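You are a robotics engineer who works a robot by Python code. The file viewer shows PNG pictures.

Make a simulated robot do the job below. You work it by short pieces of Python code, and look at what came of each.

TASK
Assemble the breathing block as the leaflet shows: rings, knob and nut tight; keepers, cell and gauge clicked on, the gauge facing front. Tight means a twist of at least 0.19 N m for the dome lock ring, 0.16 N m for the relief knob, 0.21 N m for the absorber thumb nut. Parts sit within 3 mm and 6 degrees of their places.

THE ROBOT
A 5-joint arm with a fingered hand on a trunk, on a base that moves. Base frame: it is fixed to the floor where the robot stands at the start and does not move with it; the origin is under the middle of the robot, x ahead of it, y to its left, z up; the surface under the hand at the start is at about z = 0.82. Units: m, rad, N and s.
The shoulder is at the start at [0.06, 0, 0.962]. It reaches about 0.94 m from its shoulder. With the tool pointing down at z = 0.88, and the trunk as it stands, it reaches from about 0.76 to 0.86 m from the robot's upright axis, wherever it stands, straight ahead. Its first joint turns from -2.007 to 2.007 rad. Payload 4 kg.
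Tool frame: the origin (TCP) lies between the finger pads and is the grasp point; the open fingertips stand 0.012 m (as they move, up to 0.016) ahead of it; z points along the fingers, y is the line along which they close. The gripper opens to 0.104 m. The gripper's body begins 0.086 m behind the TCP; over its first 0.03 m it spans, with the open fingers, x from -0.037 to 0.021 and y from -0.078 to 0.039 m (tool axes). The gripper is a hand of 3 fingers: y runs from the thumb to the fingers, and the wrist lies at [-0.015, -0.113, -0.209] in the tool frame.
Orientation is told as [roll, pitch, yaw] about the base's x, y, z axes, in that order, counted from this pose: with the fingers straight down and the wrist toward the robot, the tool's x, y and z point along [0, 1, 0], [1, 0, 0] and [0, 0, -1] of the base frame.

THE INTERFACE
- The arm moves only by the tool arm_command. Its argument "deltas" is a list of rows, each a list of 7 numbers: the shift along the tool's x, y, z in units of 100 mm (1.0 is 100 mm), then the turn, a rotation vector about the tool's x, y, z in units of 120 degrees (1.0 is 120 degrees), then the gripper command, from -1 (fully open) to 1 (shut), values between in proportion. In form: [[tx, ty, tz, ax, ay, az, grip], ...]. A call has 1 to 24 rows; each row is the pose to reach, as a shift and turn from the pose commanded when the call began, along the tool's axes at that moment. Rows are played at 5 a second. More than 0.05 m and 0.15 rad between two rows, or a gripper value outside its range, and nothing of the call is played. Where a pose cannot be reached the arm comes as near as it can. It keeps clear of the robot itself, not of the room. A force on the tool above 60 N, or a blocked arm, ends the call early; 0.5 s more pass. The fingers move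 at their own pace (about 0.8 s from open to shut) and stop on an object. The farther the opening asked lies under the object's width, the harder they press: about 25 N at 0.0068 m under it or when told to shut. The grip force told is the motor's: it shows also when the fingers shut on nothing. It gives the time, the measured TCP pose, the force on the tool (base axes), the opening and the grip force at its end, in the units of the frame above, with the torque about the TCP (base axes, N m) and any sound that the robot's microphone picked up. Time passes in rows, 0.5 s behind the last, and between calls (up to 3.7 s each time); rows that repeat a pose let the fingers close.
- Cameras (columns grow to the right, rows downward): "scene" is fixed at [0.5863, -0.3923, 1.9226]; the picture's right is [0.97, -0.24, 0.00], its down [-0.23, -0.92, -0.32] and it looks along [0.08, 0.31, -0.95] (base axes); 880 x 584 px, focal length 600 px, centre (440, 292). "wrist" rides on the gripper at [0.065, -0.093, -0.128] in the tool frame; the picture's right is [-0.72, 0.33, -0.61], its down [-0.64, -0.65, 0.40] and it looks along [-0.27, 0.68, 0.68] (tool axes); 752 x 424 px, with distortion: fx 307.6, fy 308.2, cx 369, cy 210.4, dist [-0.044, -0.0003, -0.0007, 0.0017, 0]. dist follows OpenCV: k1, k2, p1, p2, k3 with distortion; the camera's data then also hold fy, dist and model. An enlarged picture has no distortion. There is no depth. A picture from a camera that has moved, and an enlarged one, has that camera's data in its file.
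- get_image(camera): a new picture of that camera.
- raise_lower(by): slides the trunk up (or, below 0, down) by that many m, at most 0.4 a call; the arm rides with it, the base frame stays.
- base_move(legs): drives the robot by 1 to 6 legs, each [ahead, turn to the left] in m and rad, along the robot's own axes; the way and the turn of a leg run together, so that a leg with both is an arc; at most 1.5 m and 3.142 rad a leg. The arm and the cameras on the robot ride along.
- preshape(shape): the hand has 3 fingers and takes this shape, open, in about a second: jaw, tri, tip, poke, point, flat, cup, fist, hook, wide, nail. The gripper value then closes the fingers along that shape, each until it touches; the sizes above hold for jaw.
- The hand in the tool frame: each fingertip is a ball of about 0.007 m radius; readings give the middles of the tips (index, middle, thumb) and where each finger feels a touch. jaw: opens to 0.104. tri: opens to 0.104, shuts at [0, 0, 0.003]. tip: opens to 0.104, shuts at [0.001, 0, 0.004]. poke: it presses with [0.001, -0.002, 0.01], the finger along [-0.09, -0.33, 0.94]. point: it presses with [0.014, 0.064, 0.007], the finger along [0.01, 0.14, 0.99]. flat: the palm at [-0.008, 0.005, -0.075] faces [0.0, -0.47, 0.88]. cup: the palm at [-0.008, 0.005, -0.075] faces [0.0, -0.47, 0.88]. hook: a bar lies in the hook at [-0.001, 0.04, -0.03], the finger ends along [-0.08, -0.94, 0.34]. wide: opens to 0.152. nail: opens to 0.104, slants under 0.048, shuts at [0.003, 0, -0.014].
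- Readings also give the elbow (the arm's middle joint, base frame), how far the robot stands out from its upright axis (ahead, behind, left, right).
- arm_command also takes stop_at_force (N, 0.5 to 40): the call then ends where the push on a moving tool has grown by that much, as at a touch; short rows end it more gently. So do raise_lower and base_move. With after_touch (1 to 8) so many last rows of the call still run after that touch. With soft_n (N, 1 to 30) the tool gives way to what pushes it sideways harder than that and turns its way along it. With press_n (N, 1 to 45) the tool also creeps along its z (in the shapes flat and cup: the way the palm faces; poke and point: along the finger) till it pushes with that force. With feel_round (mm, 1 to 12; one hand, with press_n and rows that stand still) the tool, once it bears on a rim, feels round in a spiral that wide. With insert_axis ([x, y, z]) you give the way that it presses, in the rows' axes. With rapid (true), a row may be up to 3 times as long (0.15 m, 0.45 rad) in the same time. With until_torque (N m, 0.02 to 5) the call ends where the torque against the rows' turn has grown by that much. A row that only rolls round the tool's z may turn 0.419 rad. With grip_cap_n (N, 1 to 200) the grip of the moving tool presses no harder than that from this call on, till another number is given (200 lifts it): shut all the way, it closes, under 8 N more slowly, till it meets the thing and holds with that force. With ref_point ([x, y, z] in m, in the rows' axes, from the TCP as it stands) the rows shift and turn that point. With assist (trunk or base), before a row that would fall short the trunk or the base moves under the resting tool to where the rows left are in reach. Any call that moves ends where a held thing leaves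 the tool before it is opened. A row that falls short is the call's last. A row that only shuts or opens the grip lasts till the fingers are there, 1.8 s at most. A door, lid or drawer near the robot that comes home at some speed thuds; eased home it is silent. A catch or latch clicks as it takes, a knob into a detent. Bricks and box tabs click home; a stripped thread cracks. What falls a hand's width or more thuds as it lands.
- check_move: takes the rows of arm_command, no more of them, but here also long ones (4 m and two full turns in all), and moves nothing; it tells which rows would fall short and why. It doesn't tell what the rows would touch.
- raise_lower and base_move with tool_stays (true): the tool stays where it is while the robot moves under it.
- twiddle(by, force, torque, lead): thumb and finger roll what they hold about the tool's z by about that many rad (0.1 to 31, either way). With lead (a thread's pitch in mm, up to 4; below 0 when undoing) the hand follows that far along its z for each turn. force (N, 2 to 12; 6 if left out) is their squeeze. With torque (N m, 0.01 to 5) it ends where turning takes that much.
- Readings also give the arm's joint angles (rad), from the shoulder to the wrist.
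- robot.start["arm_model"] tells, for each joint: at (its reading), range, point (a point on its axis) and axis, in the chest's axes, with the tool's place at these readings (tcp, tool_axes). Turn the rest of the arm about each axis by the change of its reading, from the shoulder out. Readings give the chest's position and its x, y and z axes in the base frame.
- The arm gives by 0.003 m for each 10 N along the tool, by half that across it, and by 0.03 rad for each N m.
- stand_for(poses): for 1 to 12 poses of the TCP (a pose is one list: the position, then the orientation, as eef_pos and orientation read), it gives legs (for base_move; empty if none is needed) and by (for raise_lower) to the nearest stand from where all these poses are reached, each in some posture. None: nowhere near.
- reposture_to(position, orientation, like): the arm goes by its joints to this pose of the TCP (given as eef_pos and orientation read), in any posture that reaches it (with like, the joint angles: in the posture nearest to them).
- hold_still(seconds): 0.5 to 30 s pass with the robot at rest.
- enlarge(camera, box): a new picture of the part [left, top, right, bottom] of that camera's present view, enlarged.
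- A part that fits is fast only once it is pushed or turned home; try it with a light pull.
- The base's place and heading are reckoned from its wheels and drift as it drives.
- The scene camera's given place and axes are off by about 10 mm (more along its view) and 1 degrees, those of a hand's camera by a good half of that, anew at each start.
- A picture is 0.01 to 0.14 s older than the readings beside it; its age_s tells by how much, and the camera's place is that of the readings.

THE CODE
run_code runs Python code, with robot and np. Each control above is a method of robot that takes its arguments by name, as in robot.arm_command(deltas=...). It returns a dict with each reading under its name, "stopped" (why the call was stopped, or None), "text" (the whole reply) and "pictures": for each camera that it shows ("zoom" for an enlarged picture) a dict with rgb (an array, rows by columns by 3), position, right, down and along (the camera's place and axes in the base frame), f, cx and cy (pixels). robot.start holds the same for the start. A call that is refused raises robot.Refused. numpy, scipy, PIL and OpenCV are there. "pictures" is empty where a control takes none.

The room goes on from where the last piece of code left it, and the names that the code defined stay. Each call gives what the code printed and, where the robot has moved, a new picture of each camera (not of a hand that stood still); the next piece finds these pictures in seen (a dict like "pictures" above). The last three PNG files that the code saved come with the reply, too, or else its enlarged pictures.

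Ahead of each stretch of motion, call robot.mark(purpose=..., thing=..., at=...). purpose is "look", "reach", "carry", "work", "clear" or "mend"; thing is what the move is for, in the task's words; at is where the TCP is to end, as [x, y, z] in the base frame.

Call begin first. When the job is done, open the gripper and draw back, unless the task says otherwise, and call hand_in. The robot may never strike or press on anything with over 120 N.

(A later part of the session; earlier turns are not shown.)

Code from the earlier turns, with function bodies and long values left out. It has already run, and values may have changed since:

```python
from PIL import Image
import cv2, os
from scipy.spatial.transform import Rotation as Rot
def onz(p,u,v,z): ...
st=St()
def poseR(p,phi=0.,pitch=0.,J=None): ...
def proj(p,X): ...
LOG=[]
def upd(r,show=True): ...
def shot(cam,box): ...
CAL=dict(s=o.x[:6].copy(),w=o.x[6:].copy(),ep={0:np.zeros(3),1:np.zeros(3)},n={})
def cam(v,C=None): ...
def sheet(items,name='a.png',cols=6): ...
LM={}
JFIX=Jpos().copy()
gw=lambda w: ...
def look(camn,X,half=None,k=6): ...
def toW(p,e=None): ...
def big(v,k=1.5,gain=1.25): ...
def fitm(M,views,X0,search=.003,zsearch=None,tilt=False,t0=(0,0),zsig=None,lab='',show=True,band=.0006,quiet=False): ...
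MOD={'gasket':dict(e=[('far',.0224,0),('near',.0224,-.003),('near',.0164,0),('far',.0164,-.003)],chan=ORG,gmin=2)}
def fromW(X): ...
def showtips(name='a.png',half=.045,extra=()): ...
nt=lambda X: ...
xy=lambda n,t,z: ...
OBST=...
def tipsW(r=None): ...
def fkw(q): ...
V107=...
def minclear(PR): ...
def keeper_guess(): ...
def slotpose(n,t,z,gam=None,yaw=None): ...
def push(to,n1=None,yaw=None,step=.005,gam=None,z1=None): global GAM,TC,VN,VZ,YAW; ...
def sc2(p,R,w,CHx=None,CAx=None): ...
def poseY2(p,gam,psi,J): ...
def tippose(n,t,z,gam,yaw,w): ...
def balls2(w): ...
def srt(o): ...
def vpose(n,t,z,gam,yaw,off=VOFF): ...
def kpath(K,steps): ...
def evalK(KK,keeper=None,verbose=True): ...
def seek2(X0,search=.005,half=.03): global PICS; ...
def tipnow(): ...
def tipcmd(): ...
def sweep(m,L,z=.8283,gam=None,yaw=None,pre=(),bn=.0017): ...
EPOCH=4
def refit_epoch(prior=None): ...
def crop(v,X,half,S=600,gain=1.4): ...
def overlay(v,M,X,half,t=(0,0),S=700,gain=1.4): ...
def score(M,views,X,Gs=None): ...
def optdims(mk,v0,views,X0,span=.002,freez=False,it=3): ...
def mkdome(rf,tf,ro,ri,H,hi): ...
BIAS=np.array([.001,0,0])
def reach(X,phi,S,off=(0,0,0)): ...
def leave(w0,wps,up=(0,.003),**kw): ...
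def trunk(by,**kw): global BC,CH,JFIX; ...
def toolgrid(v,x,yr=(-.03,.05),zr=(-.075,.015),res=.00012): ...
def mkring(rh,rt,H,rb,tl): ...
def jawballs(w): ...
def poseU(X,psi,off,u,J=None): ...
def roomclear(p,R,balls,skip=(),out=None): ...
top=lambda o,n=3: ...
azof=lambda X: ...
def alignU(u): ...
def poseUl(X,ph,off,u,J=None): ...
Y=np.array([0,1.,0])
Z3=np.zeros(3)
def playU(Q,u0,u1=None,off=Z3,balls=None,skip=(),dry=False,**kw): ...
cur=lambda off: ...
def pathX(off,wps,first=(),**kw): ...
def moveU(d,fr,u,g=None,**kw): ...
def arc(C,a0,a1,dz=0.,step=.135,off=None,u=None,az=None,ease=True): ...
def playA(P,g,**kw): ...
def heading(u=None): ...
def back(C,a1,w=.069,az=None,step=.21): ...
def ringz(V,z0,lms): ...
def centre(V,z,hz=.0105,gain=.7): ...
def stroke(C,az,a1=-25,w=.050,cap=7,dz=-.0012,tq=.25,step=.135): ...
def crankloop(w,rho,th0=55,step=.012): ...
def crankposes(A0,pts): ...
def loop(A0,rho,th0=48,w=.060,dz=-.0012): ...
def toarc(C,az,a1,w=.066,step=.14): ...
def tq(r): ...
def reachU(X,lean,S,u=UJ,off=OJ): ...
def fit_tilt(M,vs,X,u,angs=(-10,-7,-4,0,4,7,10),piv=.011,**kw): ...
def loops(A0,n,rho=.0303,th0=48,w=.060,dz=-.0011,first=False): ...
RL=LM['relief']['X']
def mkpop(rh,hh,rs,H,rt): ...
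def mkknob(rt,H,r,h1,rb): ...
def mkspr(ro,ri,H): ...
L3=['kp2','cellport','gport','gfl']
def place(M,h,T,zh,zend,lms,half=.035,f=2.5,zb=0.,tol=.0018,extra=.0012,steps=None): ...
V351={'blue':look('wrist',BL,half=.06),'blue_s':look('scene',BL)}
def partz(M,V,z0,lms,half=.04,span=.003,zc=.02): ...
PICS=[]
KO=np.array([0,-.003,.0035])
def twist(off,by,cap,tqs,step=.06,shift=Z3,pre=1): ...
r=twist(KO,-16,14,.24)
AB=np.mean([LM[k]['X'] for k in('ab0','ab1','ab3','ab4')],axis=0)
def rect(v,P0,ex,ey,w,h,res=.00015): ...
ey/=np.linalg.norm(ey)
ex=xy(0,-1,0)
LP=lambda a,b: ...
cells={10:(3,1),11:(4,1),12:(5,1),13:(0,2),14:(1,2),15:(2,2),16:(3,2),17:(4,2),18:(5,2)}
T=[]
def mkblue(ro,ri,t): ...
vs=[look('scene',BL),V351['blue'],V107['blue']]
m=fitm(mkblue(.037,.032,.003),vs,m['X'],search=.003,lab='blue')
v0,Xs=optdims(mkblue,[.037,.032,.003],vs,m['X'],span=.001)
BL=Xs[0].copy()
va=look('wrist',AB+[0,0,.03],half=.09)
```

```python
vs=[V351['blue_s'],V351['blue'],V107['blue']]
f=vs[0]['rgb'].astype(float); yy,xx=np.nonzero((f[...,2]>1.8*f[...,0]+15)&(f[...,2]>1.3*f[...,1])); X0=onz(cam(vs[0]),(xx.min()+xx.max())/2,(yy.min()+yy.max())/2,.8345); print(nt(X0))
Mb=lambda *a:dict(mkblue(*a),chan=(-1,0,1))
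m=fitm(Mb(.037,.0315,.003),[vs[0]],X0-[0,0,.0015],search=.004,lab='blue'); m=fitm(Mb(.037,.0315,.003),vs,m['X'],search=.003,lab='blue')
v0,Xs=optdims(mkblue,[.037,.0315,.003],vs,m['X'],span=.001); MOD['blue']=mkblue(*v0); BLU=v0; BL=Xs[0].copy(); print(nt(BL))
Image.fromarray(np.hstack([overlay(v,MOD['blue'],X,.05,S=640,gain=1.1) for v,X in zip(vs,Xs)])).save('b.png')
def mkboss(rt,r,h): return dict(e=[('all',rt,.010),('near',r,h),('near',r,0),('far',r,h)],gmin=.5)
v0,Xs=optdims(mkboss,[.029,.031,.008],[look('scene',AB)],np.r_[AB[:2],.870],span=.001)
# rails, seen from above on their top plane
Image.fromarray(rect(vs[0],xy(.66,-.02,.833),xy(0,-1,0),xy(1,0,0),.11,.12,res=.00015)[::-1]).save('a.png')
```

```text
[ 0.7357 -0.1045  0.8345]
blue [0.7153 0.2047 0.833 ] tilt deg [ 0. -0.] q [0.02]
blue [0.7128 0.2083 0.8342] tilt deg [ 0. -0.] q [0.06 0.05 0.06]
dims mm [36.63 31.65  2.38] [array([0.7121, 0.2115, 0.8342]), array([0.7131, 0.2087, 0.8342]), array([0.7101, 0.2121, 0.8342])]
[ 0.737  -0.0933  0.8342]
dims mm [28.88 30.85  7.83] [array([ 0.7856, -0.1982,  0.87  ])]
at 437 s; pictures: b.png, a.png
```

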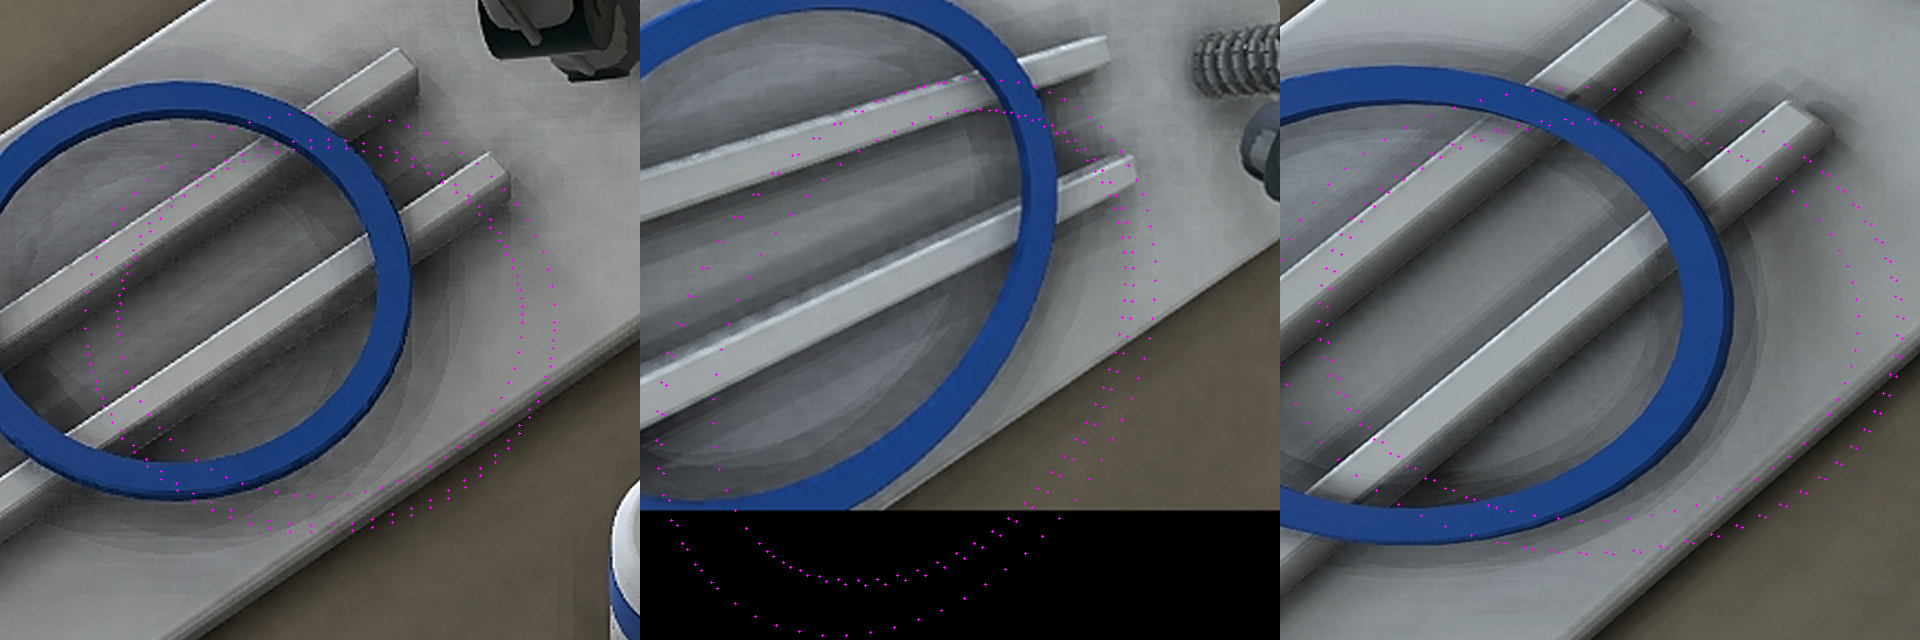

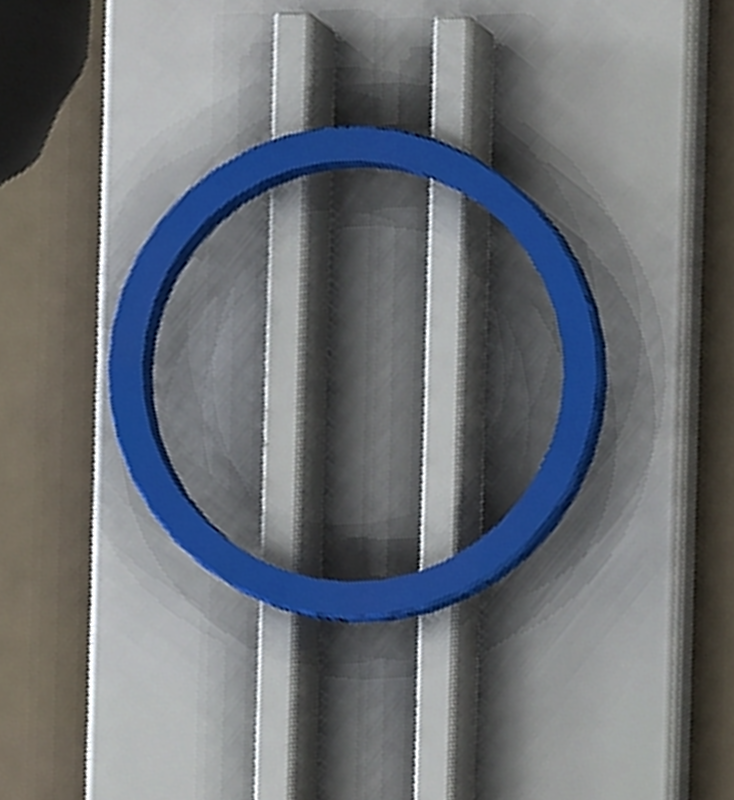

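```python
X0=xy(.7235,-.074,.8335)
m=fitm(Mb(.0368,.0313,.003),[vs[0]],X0,search=.003,lab='blue'); m=fitm(Mb(.0368,.0313,.003),vs,m['X'],search=.002,lab='blue')
v0,Xs=optdims(mkblue,[.0368,.0313,.003],vs,m['X'],span=.0008); MOD['blue']=mkblue(*v0); BLU=v0; BL=m['X'].copy(); print(nt(BL))
Image.fromarray(np.hstack([overlay(v,MOD['blue'],X,.05,S=640,gain=1.1) for v,X in zip(vs,Xs)])).save('b.png')
print(MOD['gasket'],LM['g1'])
for r_ in LOG:
    if r_.get('shape')=='tip' and .038<r_['finger_gap']<.043 and r_['gripper_force']>3 and r_['t']<80: print(r_['t'],r_['eef_pos'],r_['orientation'],r_['finger_gap'],r_['gripper_force'],r_.get('touch'),r_['force'])
```

```text
blue [0.6918 0.2229 0.8335] tilt deg [0. 0.] q [0.66]
blue [0.6917 0.2234 0.8334] tilt deg [0. 0.] q [0.6  0.19 0.68]
dims mm [36.72 31.46  2.76] [array([0.6919, 0.2231, 0.8334]), array([0.6906, 0.2223, 0.8334]), array([0.6917, 0.2235, 0.8334])]
[ 0.7231 -0.0741  0.8334]
{'e': [('far', 0.0222, 0), ('near', 0.0222, -0.0028), ('near', 0.0165, 0), ('far', 0.0165, -0.0028)], 'gmin': 2} {'X': array([0.5559, 0.1711, 0.8366]), 'M': 'gasket', 'r': None, 'sd': array([0.0006, 0.0007, 0.0008])}
20.3 [0.5513, 0.1726, 0.8392] [-0.558, 0.001, 1.475] 0.0408 6.0 [[-0.0015, 0.0217, 0.004], None, [0.0, -0.0226, 0.0027]] [1.0, -0.6, 0.2]
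25.1 [0.5827, -0.0078, 0.8867] [-0.554, 0.001, 1.088] 0.0388 3.3 [[-0.0011, 0.0217, 0.0057], None, [-0.0027, -0.023, 0.0046]] [-1.4, -0.1, 0.4]
31.4 [0.6064, 0.1951, 0.8392] [-0.56, 0.0, 1.421] 0.0397 6.0 [[0.0012, 0.02, 0.0025], None, [-0.001, -0.0241, 0.0028]] [-0.5, -0.3, 0.1]
34.9 [0.6371, -0.0799, 0.9006] [-0.56, -0.001, 0.867] 0.0382 6.7 [[0.0006, 0.0205, 0.0041], None, [-0.001, -0.0241, 0.0035]] [0.1, 0.2, -0.9]
at 437 s; pictures: b.png
```

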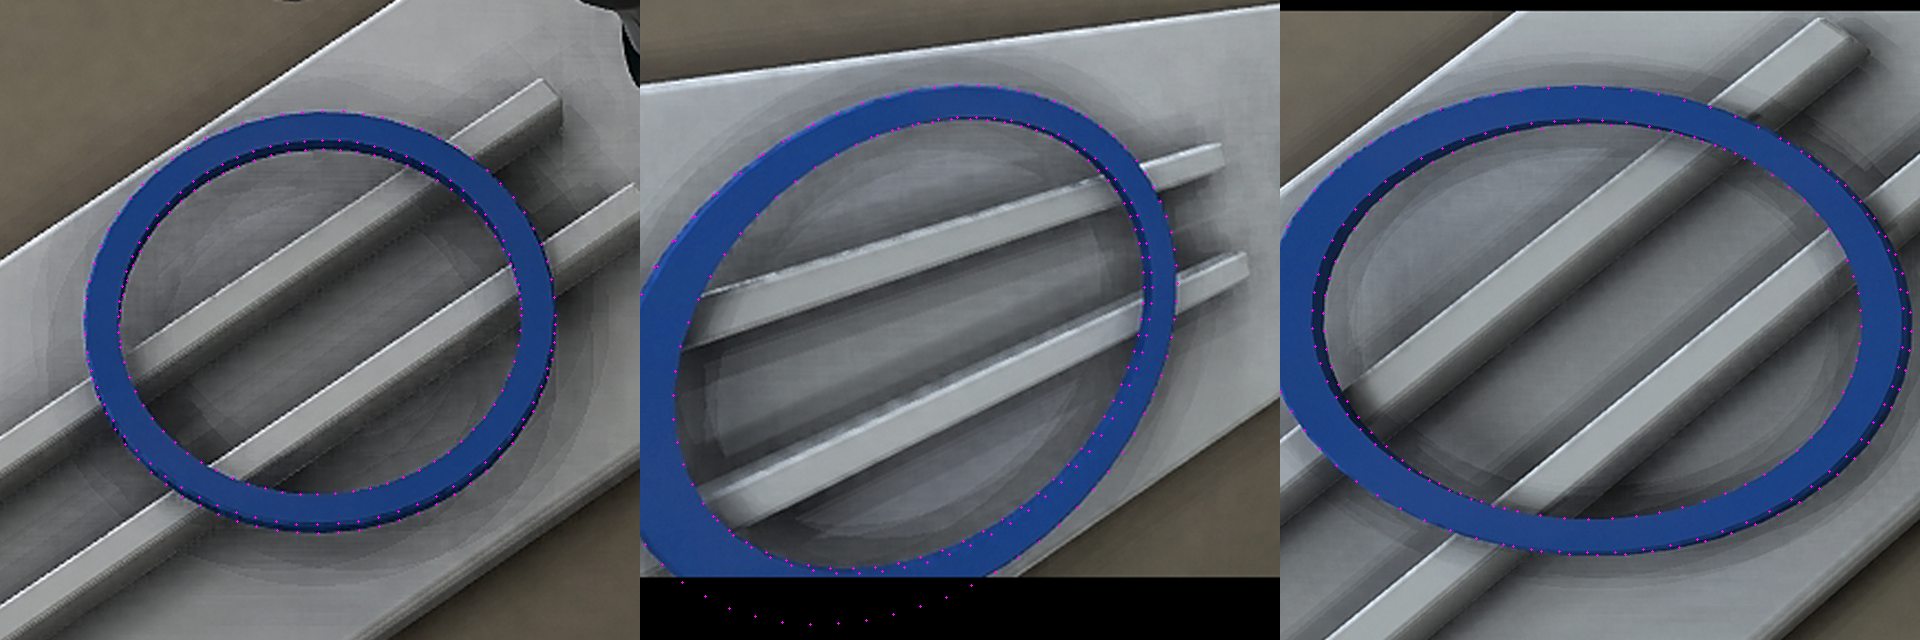

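```python
OBST.pop('stem'); OBST['relief']=(RL,.023,.920); OBST['rod']=(AB,.004,.9955); OBST['boss']=(AB,.031,.880); OBST['sieve']=(LM['sieve']['X'],.0284,.832)
UB=np.array([.006,.083,.0011]); OB=np.array([.003,-.0008,.0033])
def palmballs(w): return jawballs(w)+[('pr%d'%i,(-.022,y,z),.011) for i,(y,z) in enumerate([(y,z) for y in(-.04,-.02,0,.02) for z in(-.09,-.11)])]
for lean in(-28,-32,-36):
    p,R,_=poseUl(fromW(np.r_[AB[:2],.878]),np.radians(lean),OB,UB); print(lean,top(roomclear(p,R,palmballs(.08),skip=('block','boss')),4))
p,R,_=poseUl(fromW(BL+[0,0,.0014]),np.radians(-32),OB,UB); print(top(roomclear(p,R,jawballs(.088)),4))
ph_=poseUl(fromW(np.r_[BL[:2],.862]),np.radians(-32),OB,UB)[0]; p0=st.p.copy()
Q=leave(.056,[(p0+[0,0,.032],4,gw(.06)),(p0+[.01,.04,.052],-4,gw(.07)),(p0+[.012,.17,.045],-20,gw(.09)),(ph_+[0,-.05,.035],-32,-1),(ph_,-32,-1)])
PR=playU(Q,Y,UB,balls=balls2,skip=('block',),dry=True); print(max(np.linalg.norm(Rot.from_matrix(a[1]@b[1].T).as_rotvec()) for a,b in zip([(st.p,st.R)]+PR,PR)))
```

```text
-28 [(0.007, 'rod', 'pr4'), (0.019, 'relief', 't4'), (0.024, 'v2', 'cam'), (0.049, 'gauge', 'mtip')]
-32 [(0.013, 'rod', 'pr4'), (0.015, 'relief', 't4'), (0.02, 'v2', 'cam'), (0.044, 'ring2on', 'cam')]
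-36 [(0.011, 'relief', 't4'), (0.019, 'v2', 'cam'), (0.02, 'rod', 'pr4'), (0.037, 'ring2on', 'cam')]
[(0.018, 'table', 't2'), (0.053, 'cell', 'ttip'), (0.073, 'block', 't3'), (0.106, 'v1', 'wrist')]
23 rows, clear [(0.002, 'relief', 'ttip'), (0.022, 'v2', 'ttip'), (0.033, 'ring2on', 'ttip'), (0.038, 'cellport', 'ttip')]
0.10693864994683784
at 437 s; pictures: none, as the robot has not moved
```

```python
import inspect
print(MOD['blue']); print(MOD['sieverim']); print(MOD['c_cart']); print(MOD['knob'])
r=robot.get_image(camera='scene'); Image.fromarray(r['pictures']['scene']['rgb']).resize((1760,1168),Image.BICUBIC).save('a.png')
```

```text
{'e': [('all', np.float64(0.036719999999999996), np.float64(0.0027600000000000003)), ('all', np.float64(0.03146), np.float64(0.0027600000000000003)), ('near', np.float64(0.036719999999999996), 0), ('far', np.float64(0.03146), 0)], 'gmin': 1.0}
{'e': [('all', 0.028421778107088673, 0)], 'gmin': 1.5}
{'e': [('all', 0.004661796301396515, 0)], 'gmin': 1.5}
{'e': [('all', np.float64(0.019866666666666668), np.float64(0.03671666666666666)), ('far', np.float64(0.02255), np.float64(0.03321666666666666)), ('near', np.float64(0.02255), np.float64(0.030433333333333333)), ('side', np.float64(0.023), 0.003, np.float64(0.02843333333333333)), ('near', np.float64(0.0224), 0)], 'gmin': 0.6}
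at 437 s; pictures: a.png
```

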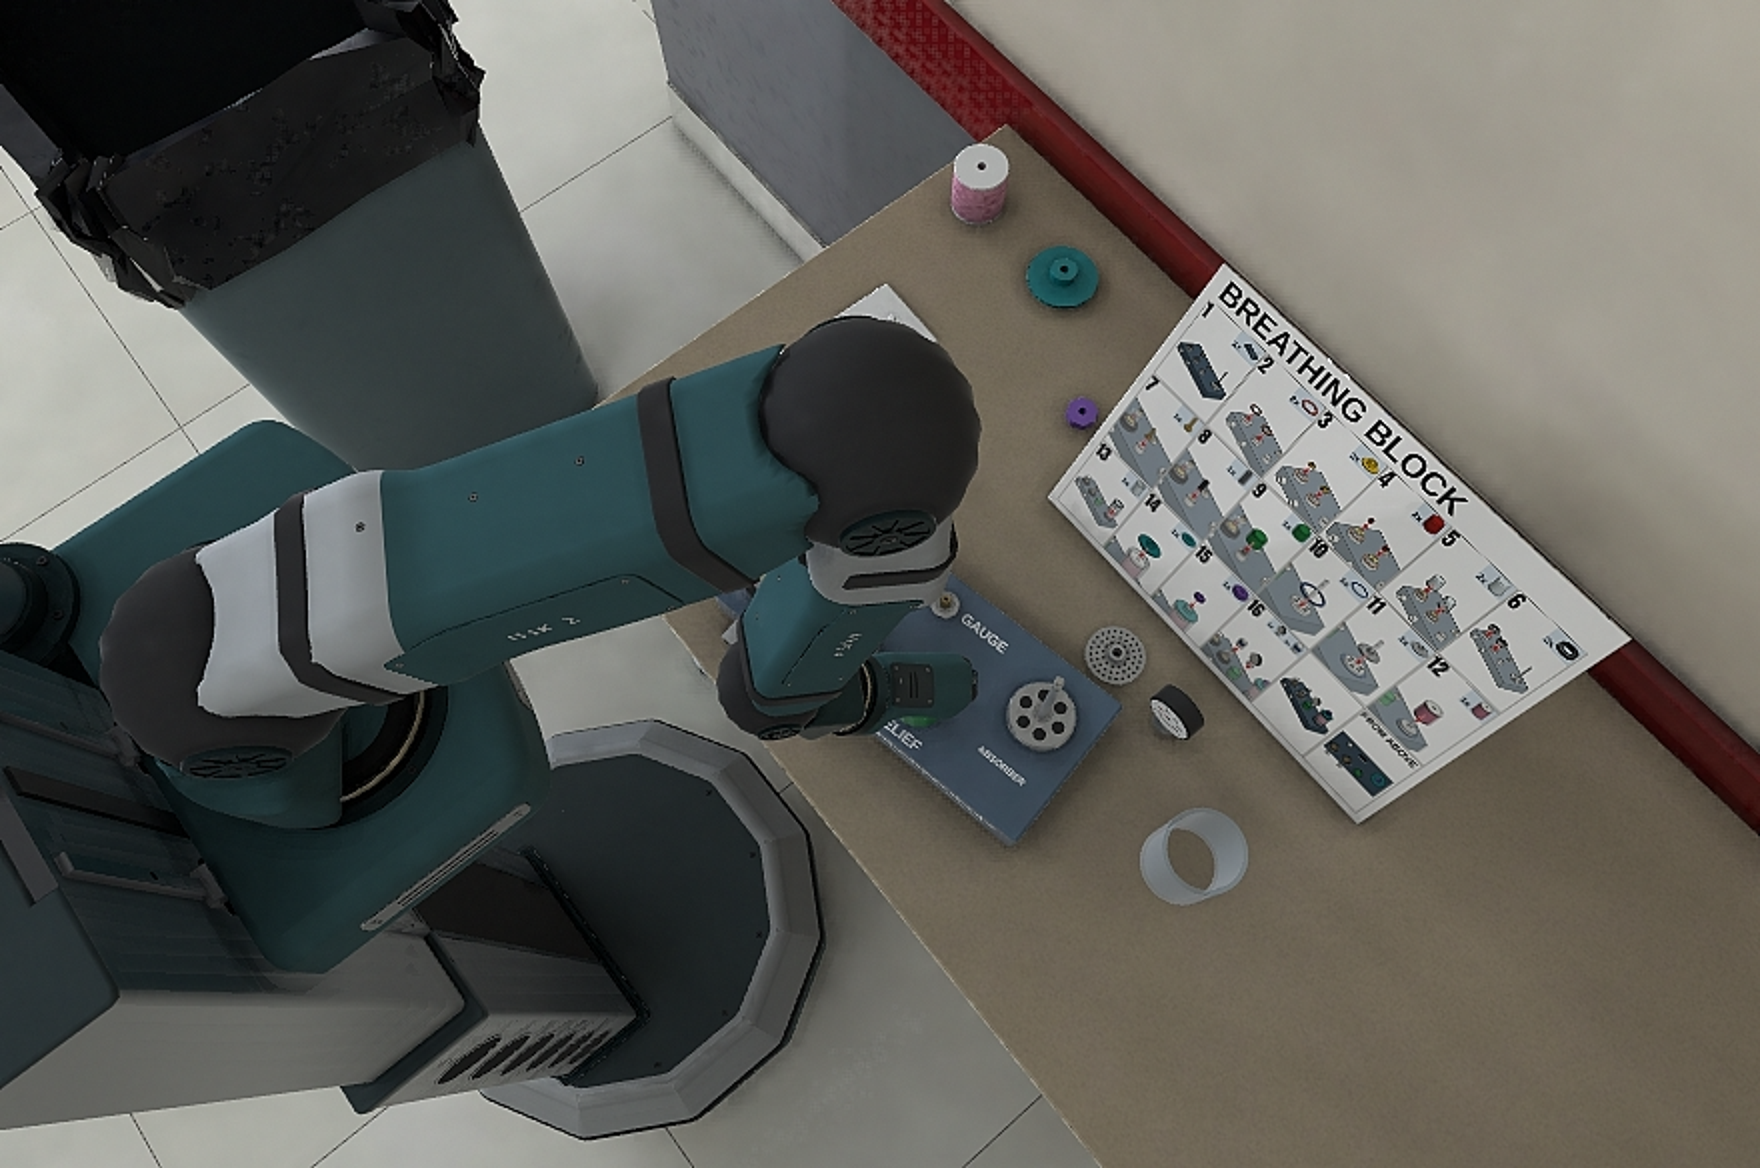

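```python
v=shot('scene',[560,260,560+147,260+97.5]); v2=shot('scene',[610,315,610+147,315+97.5]); v3=shot('scene',[520,210,520+147,210+97.5])
Image.fromarray(np.clip(v['rgb']*1.3,0,255).astype(np.uint8)).resize((1500,996),Image.BICUBIC).save('a.png')
Image.fromarray(np.clip(v2['rgb']*1.3,0,255).astype(np.uint8)).resize((1500,996),Image.BICUBIC).save('b.png')
Image.fromarray(np.clip(v3['rgb']*1.3,0,255).astype(np.uint8)).resize((1500,996),Image.BICUBIC).save('c.png')
```

```text
at 437 s; pictures: a.png, b.png, c.png
```

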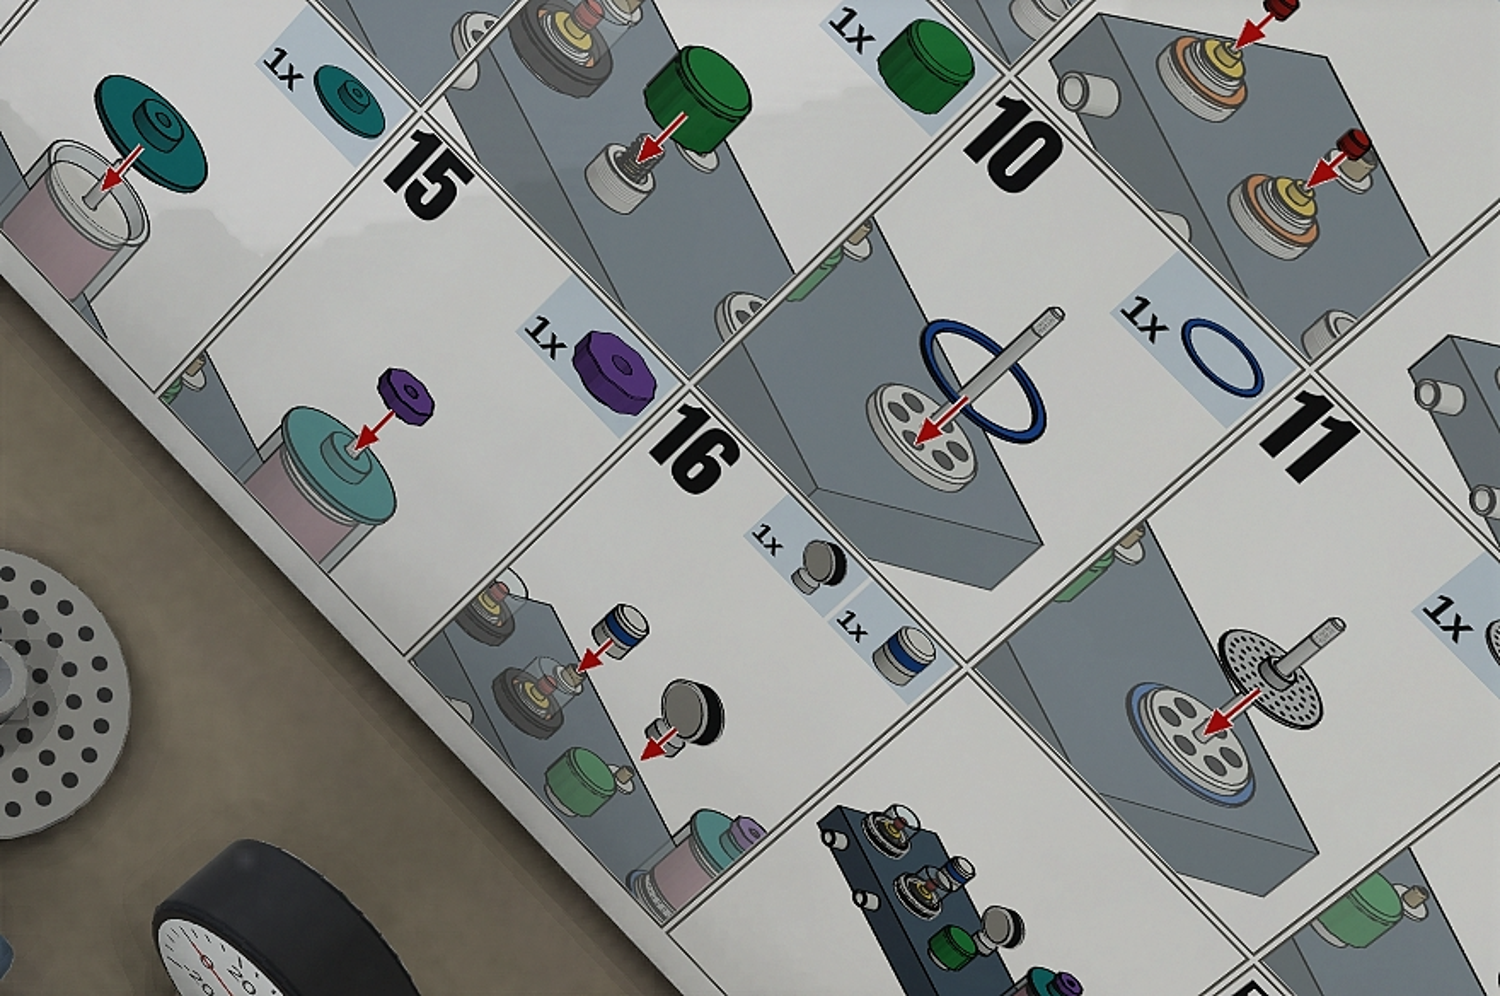

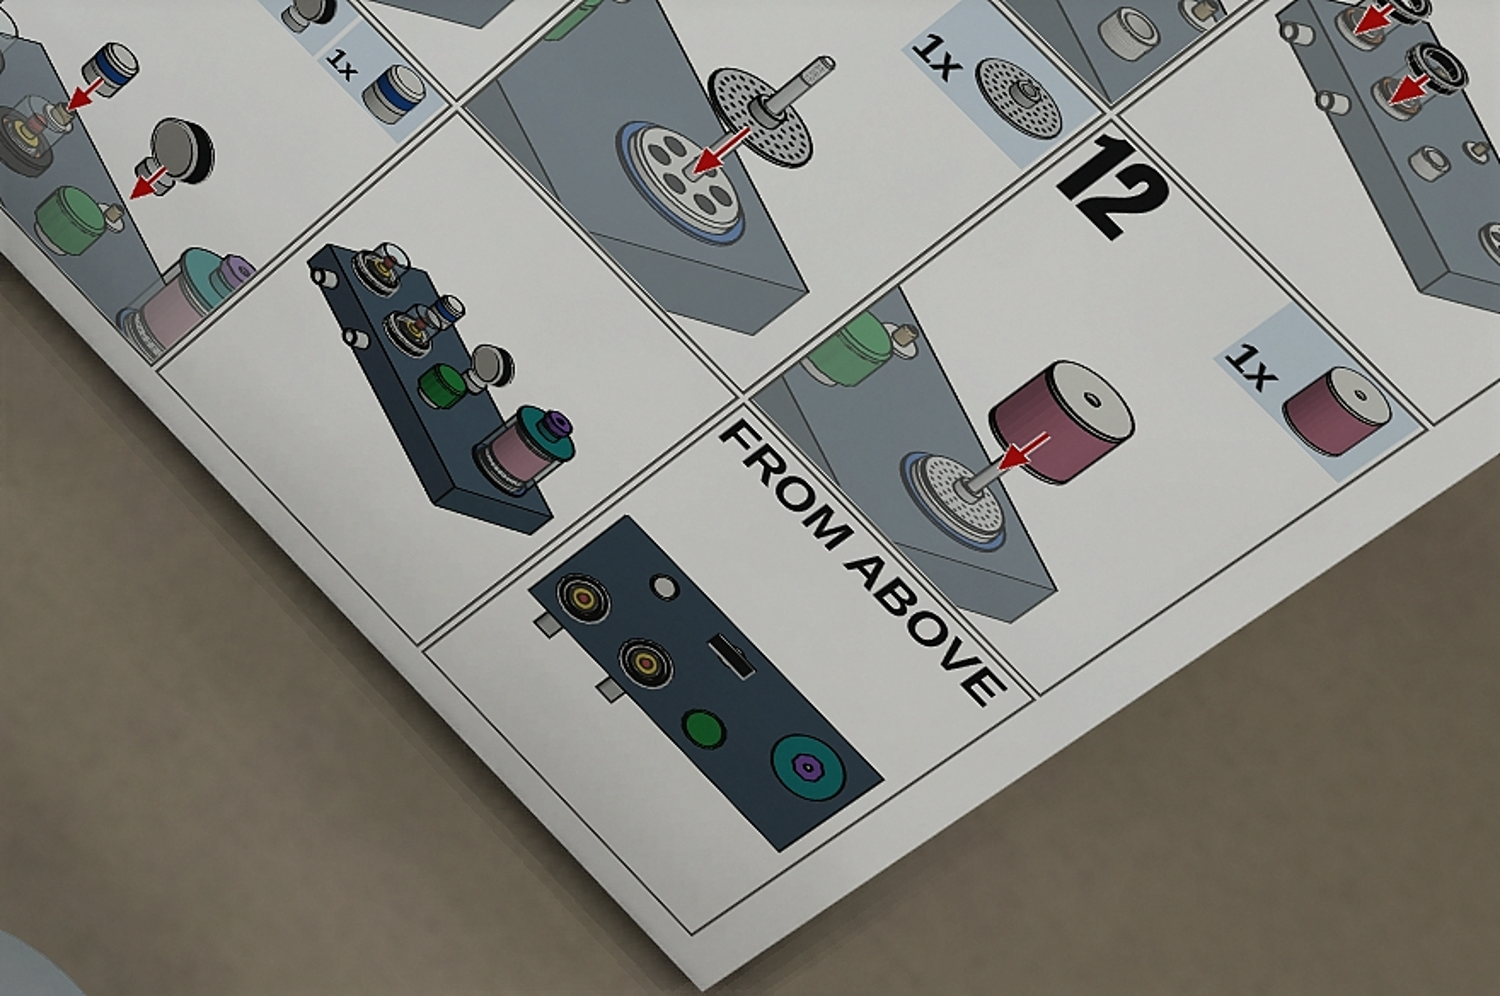

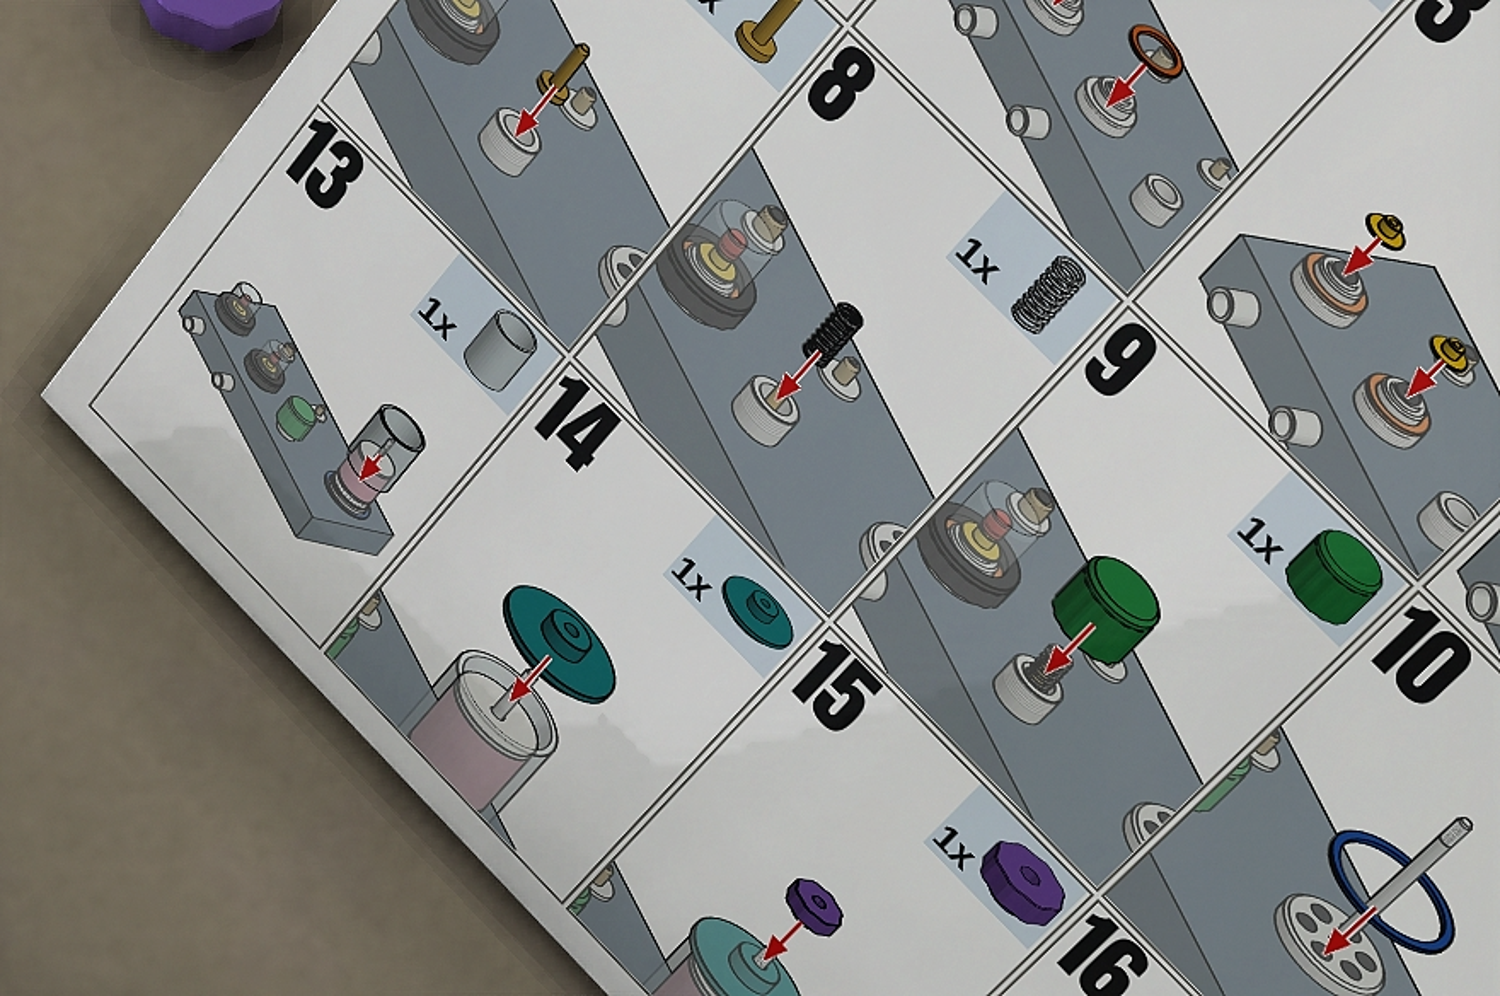

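```python
PR=playU(Q,Y,UB,balls=balls2,dry=True)
robot.mark(purpose='reach',thing='blue seal ring',at=[float(x) for x in PR[-1][0]])
r=playU(Q,Y,UB,grip_cap_n=6)
r=upd(robot.preshape(shape='jaw')); st.g=-1.
print(r['fingertips'])
```

```text
23 rows, clear [(0.002, 'relief', 'ttip'), (0.022, 'v2', 'ttip'), (0.031, 'block', 'ttip'), (0.033, 'ring2on', 'ttip')]
t 442.5 p [0.6925, 0.2249, 0.8657] o [-0.559, -0.054, 1.408] F [0.3, -0.1, -0.2] T [0.03, -0.01, -0.02] gap 0.1038 gf 0.1 stop None {"joints allow a turn about the tool's z of": [0.0, 0.0]}
   read-cmd mm [ 2.8 -0.3 -0.7]
   touch None 
t 443.4 p [0.6923, 0.225, 0.8658] o [-0.559, -0.054, 1.408] F [-0.2, 0.7, 0.1] T [0.01, 0.0, -0.02] gap 0.1029 gf 0.1 stop None {}
[[0.0063, 0.0579, 0.0034], [-0.0109, 0.0542, 0.005], [-0.0003, -0.0585, 0.0022]]
at 443 s; pictures: scene, wrist
```

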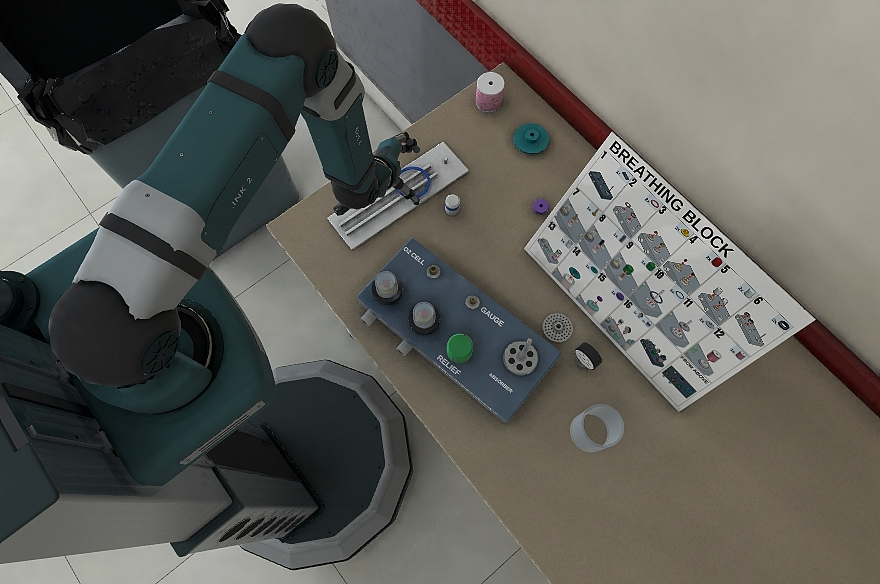

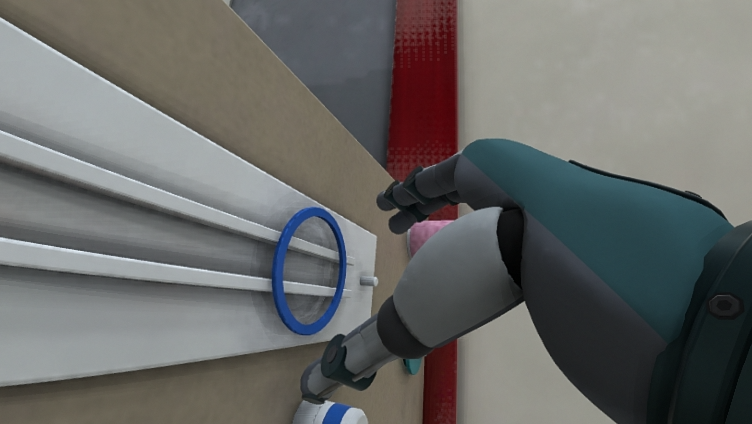

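```python
PICS.clear()
vs=[look('scene',BL),look('wrist',BL,half=.05)]
m=fitm(MOD['blue'],vs,BL,search=.004,lab='blue')
m1=fitm(MOD['blue'],vs[:1],BL,search=.004,lab='blue s'); m2=fitm(MOD['blue'],vs[1:],BL,search=.004,lab='blue w')
print(BL, tipsW())
V443={k:look('scene',X) for k,X in dict(ab=AB+[0,0,.04],sieve=OBST['sieve'][0],gauge=OBST['gauge'][0],tube=OBST['tube'][0]+[0,0,.04],cart=OBST['cart'][0]-[0,0,.03],lid=OBST['lid'][0],nut=OBST['nut'][0],cell=OBST['cell'][0],gport=OBST['gport'][0],cellport=OBST['cellport'][0],knob=OBST['relief'][0]).items()}
sheet(PICS,'a.png',cols=4)
sheet([(k,crop(V443[k],X,.06,S=500)) for k,X in dict(ab=AB+[0,0,.04],sieve=OBST['sieve'][0],gauge=OBST['gauge'][0],tube=OBST['tube'][0]+[0,0,.04],cart=OBST['cart'][0]-[0,0,.03],lid=OBST['lid'][0],nut=OBST['nut'][0],cell=OBST['cell'][0]).items()],'b.png',cols=4)
```

```text
blue [0.6917 0.2234 0.8318] tilt deg [ 0. -0.] q [0.6 0.6]
blue s [0.6917 0.2225 0.8334] tilt deg [-0. -0.] q [0.59]
blue w [0.6891 0.2221 0.8334] tilt deg [0. 0.] q [0.6]
[0.6917 0.2234 0.8334] [[0.7016 0.2816 0.8627]
 [0.7161 0.2749 0.8703]
 [0.6867 0.166  0.8609]]
at 443 s; pictures: a.png, b.png
```

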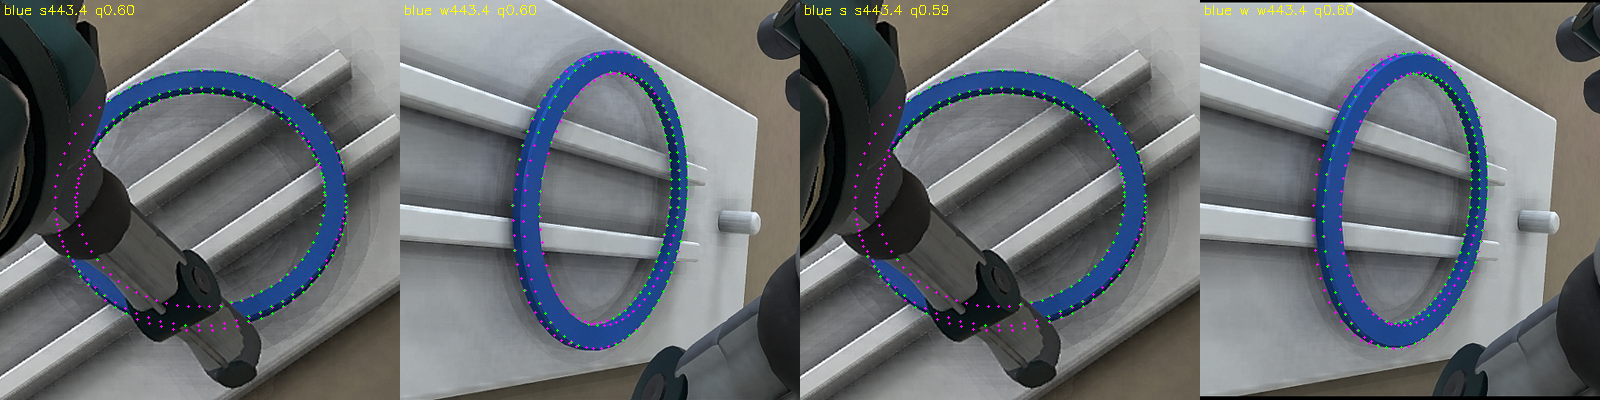

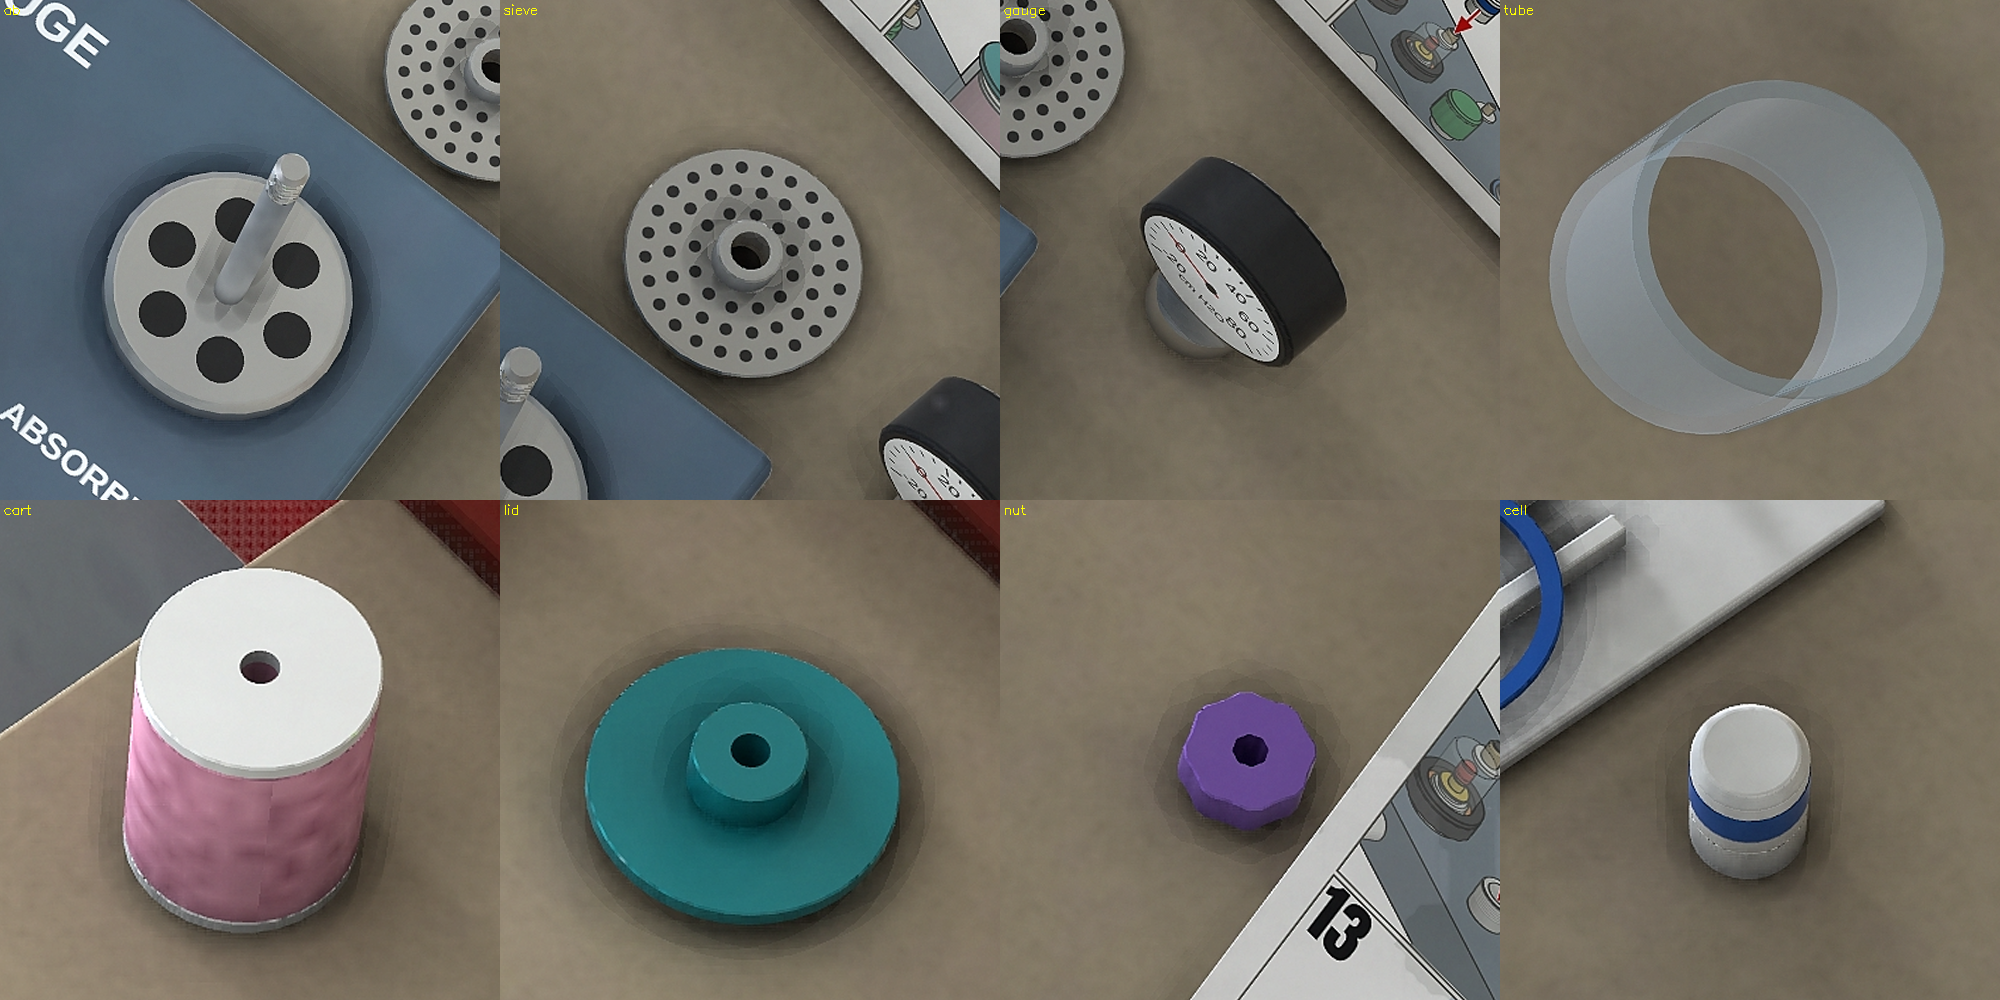

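```python
PICS.clear()
m2=fitm(MOD['blue'],vs[1:],m['X'],search=.002,zsearch=.002,zsig=.02,lab='blue w')
m3=fitm(MOD['blue'],vs[1:],m['X'],search=.002,zsearch=.002,zsig=.02,tilt=True,lab='blue w')
print('read',st.pm,'cmd',st.p,'R err',np.degrees(Rot.from_matrix(st.Rm@st.R.T).as_rotvec()))
print('fk of joints',fkw(np.array(st.r['joint angles']))[0])
print(toW(st.pm),toW(st.p),CAL['ep'][EPOCH],BIAS)
vv=showtips('a.png',half=.08)
sheet(PICS,'b.png')
```

```text
blue w [0.6906 0.2229 0.8325] tilt deg [0. 0.] q [0.79]
blue w [0.6903 0.2227 0.8327] tilt deg [0.  0.2] q [0.79]
read [0.6923 0.225  0.8658] cmd [0.6897 0.2252 0.8664] R err [ 0.2385 -0.1727 -0.238 ]
fk of joints [0.6918 0.2247 0.8677]
[[0.6952 0.2237 0.8658]] [[0.6926 0.2239 0.8664]] [ 0.001  -0.0014 -0.0083] [0.001 0.    0.   ]
at 443 s; pictures: a.png, b.png
```

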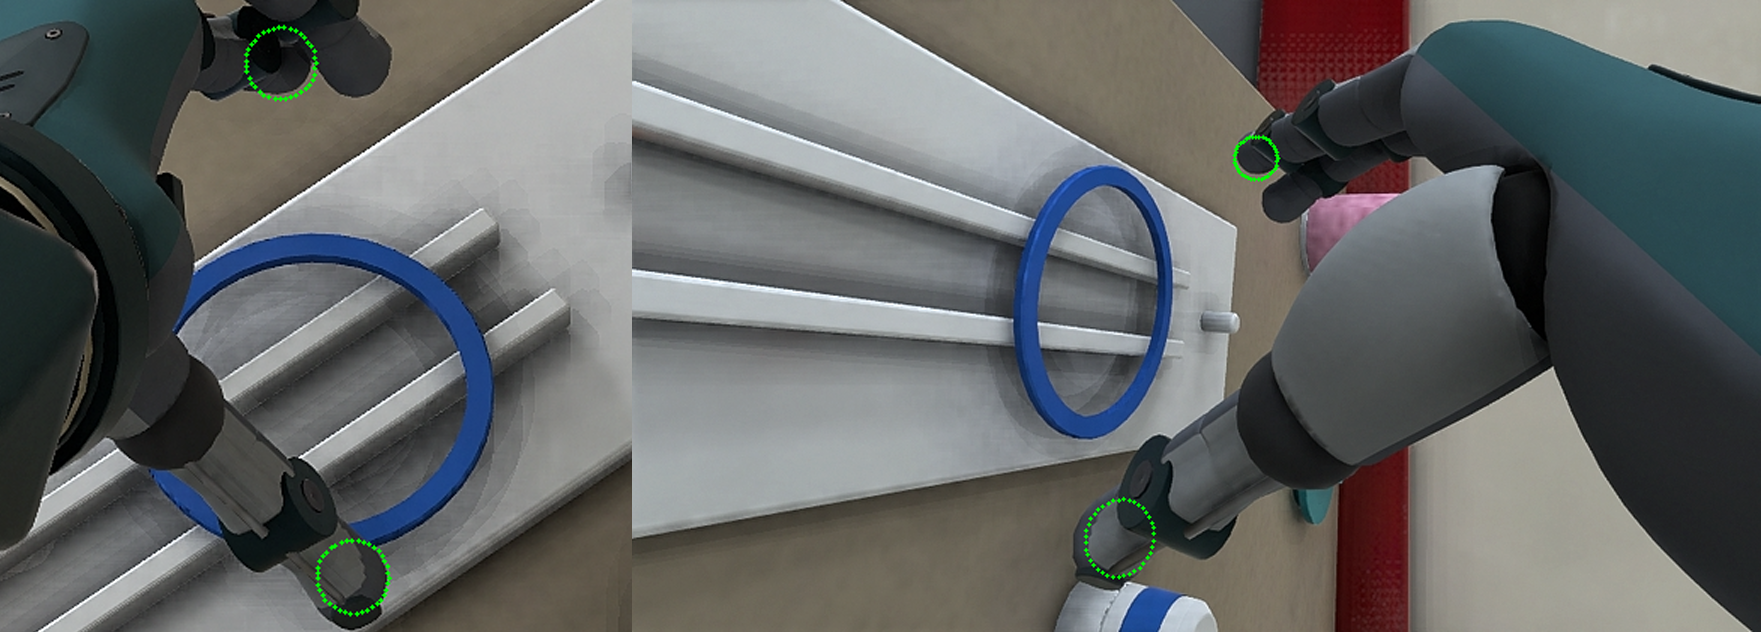

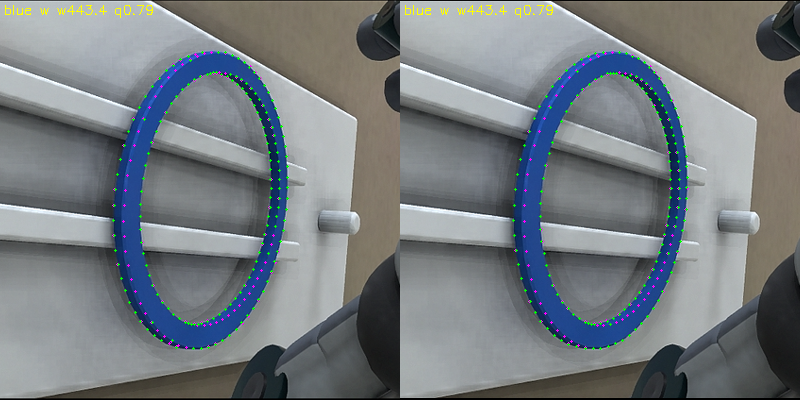

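```python
Xr=fromW(np.array([0.6906,0.2229,0.8326+.0018]))
d=Xr-(st.pm+st.Rm@OB); print('move mm',d*1e3)
X0=cur(OB); robot.mark(purpose='reach',thing='blue seal ring',at=[float(x) for x in st.p+d])
Q=[(X0+d*[a,a,b],st.phi,gw(w)) for a,b,w in((.5,.2,.098),(.9,.52,.092),(1,.8,.086),(1,.95,.083),(1,1,.082))]
r=playU(Q,UB,off=OB,stop_at_force=3)
PICS.clear(); v=look('wrist',BL,half=.05); m2=fitm(MOD['blue'],[v],m2['X'],search=.003,zsearch=.002,zsig=.02,lab='blue w')
T=tipsW(); print(T, 'mid - ring mm',((T[0]+T[2])/2-m2['X']-[0,0,.0014])*1e3)
vv=showtips('a.png',half=.07); sheet(PICS,'b.png')
```

```text
move mm [ -3.7045  -0.3919 -26.9745]
t 445.2 p [0.6884, 0.223, 0.8417] o [-0.558, -0.056, 1.411] F [0.6, -0.3, -0.4] T [-0.02, 0.02, 0.0] gap 0.0864 gf 4.2 stop None {"joints allow a turn about the tool's z of": [0.0, 0.0]}
   read-cmd mm [ 2.4 -1.8  2.3]
   touch None 
blue w [0.6901 0.2238 0.8319] tilt deg [0. 0.] q [0.69]
[[0.6969 0.2694 0.8378]
 [0.7103 0.2678 0.8477]
 [0.6847 0.173  0.8365]] mid - ring mm [ 0.7002 -2.5565  3.8375]
at 445 s; pictures: scene, wrist, a.png, b.png
```

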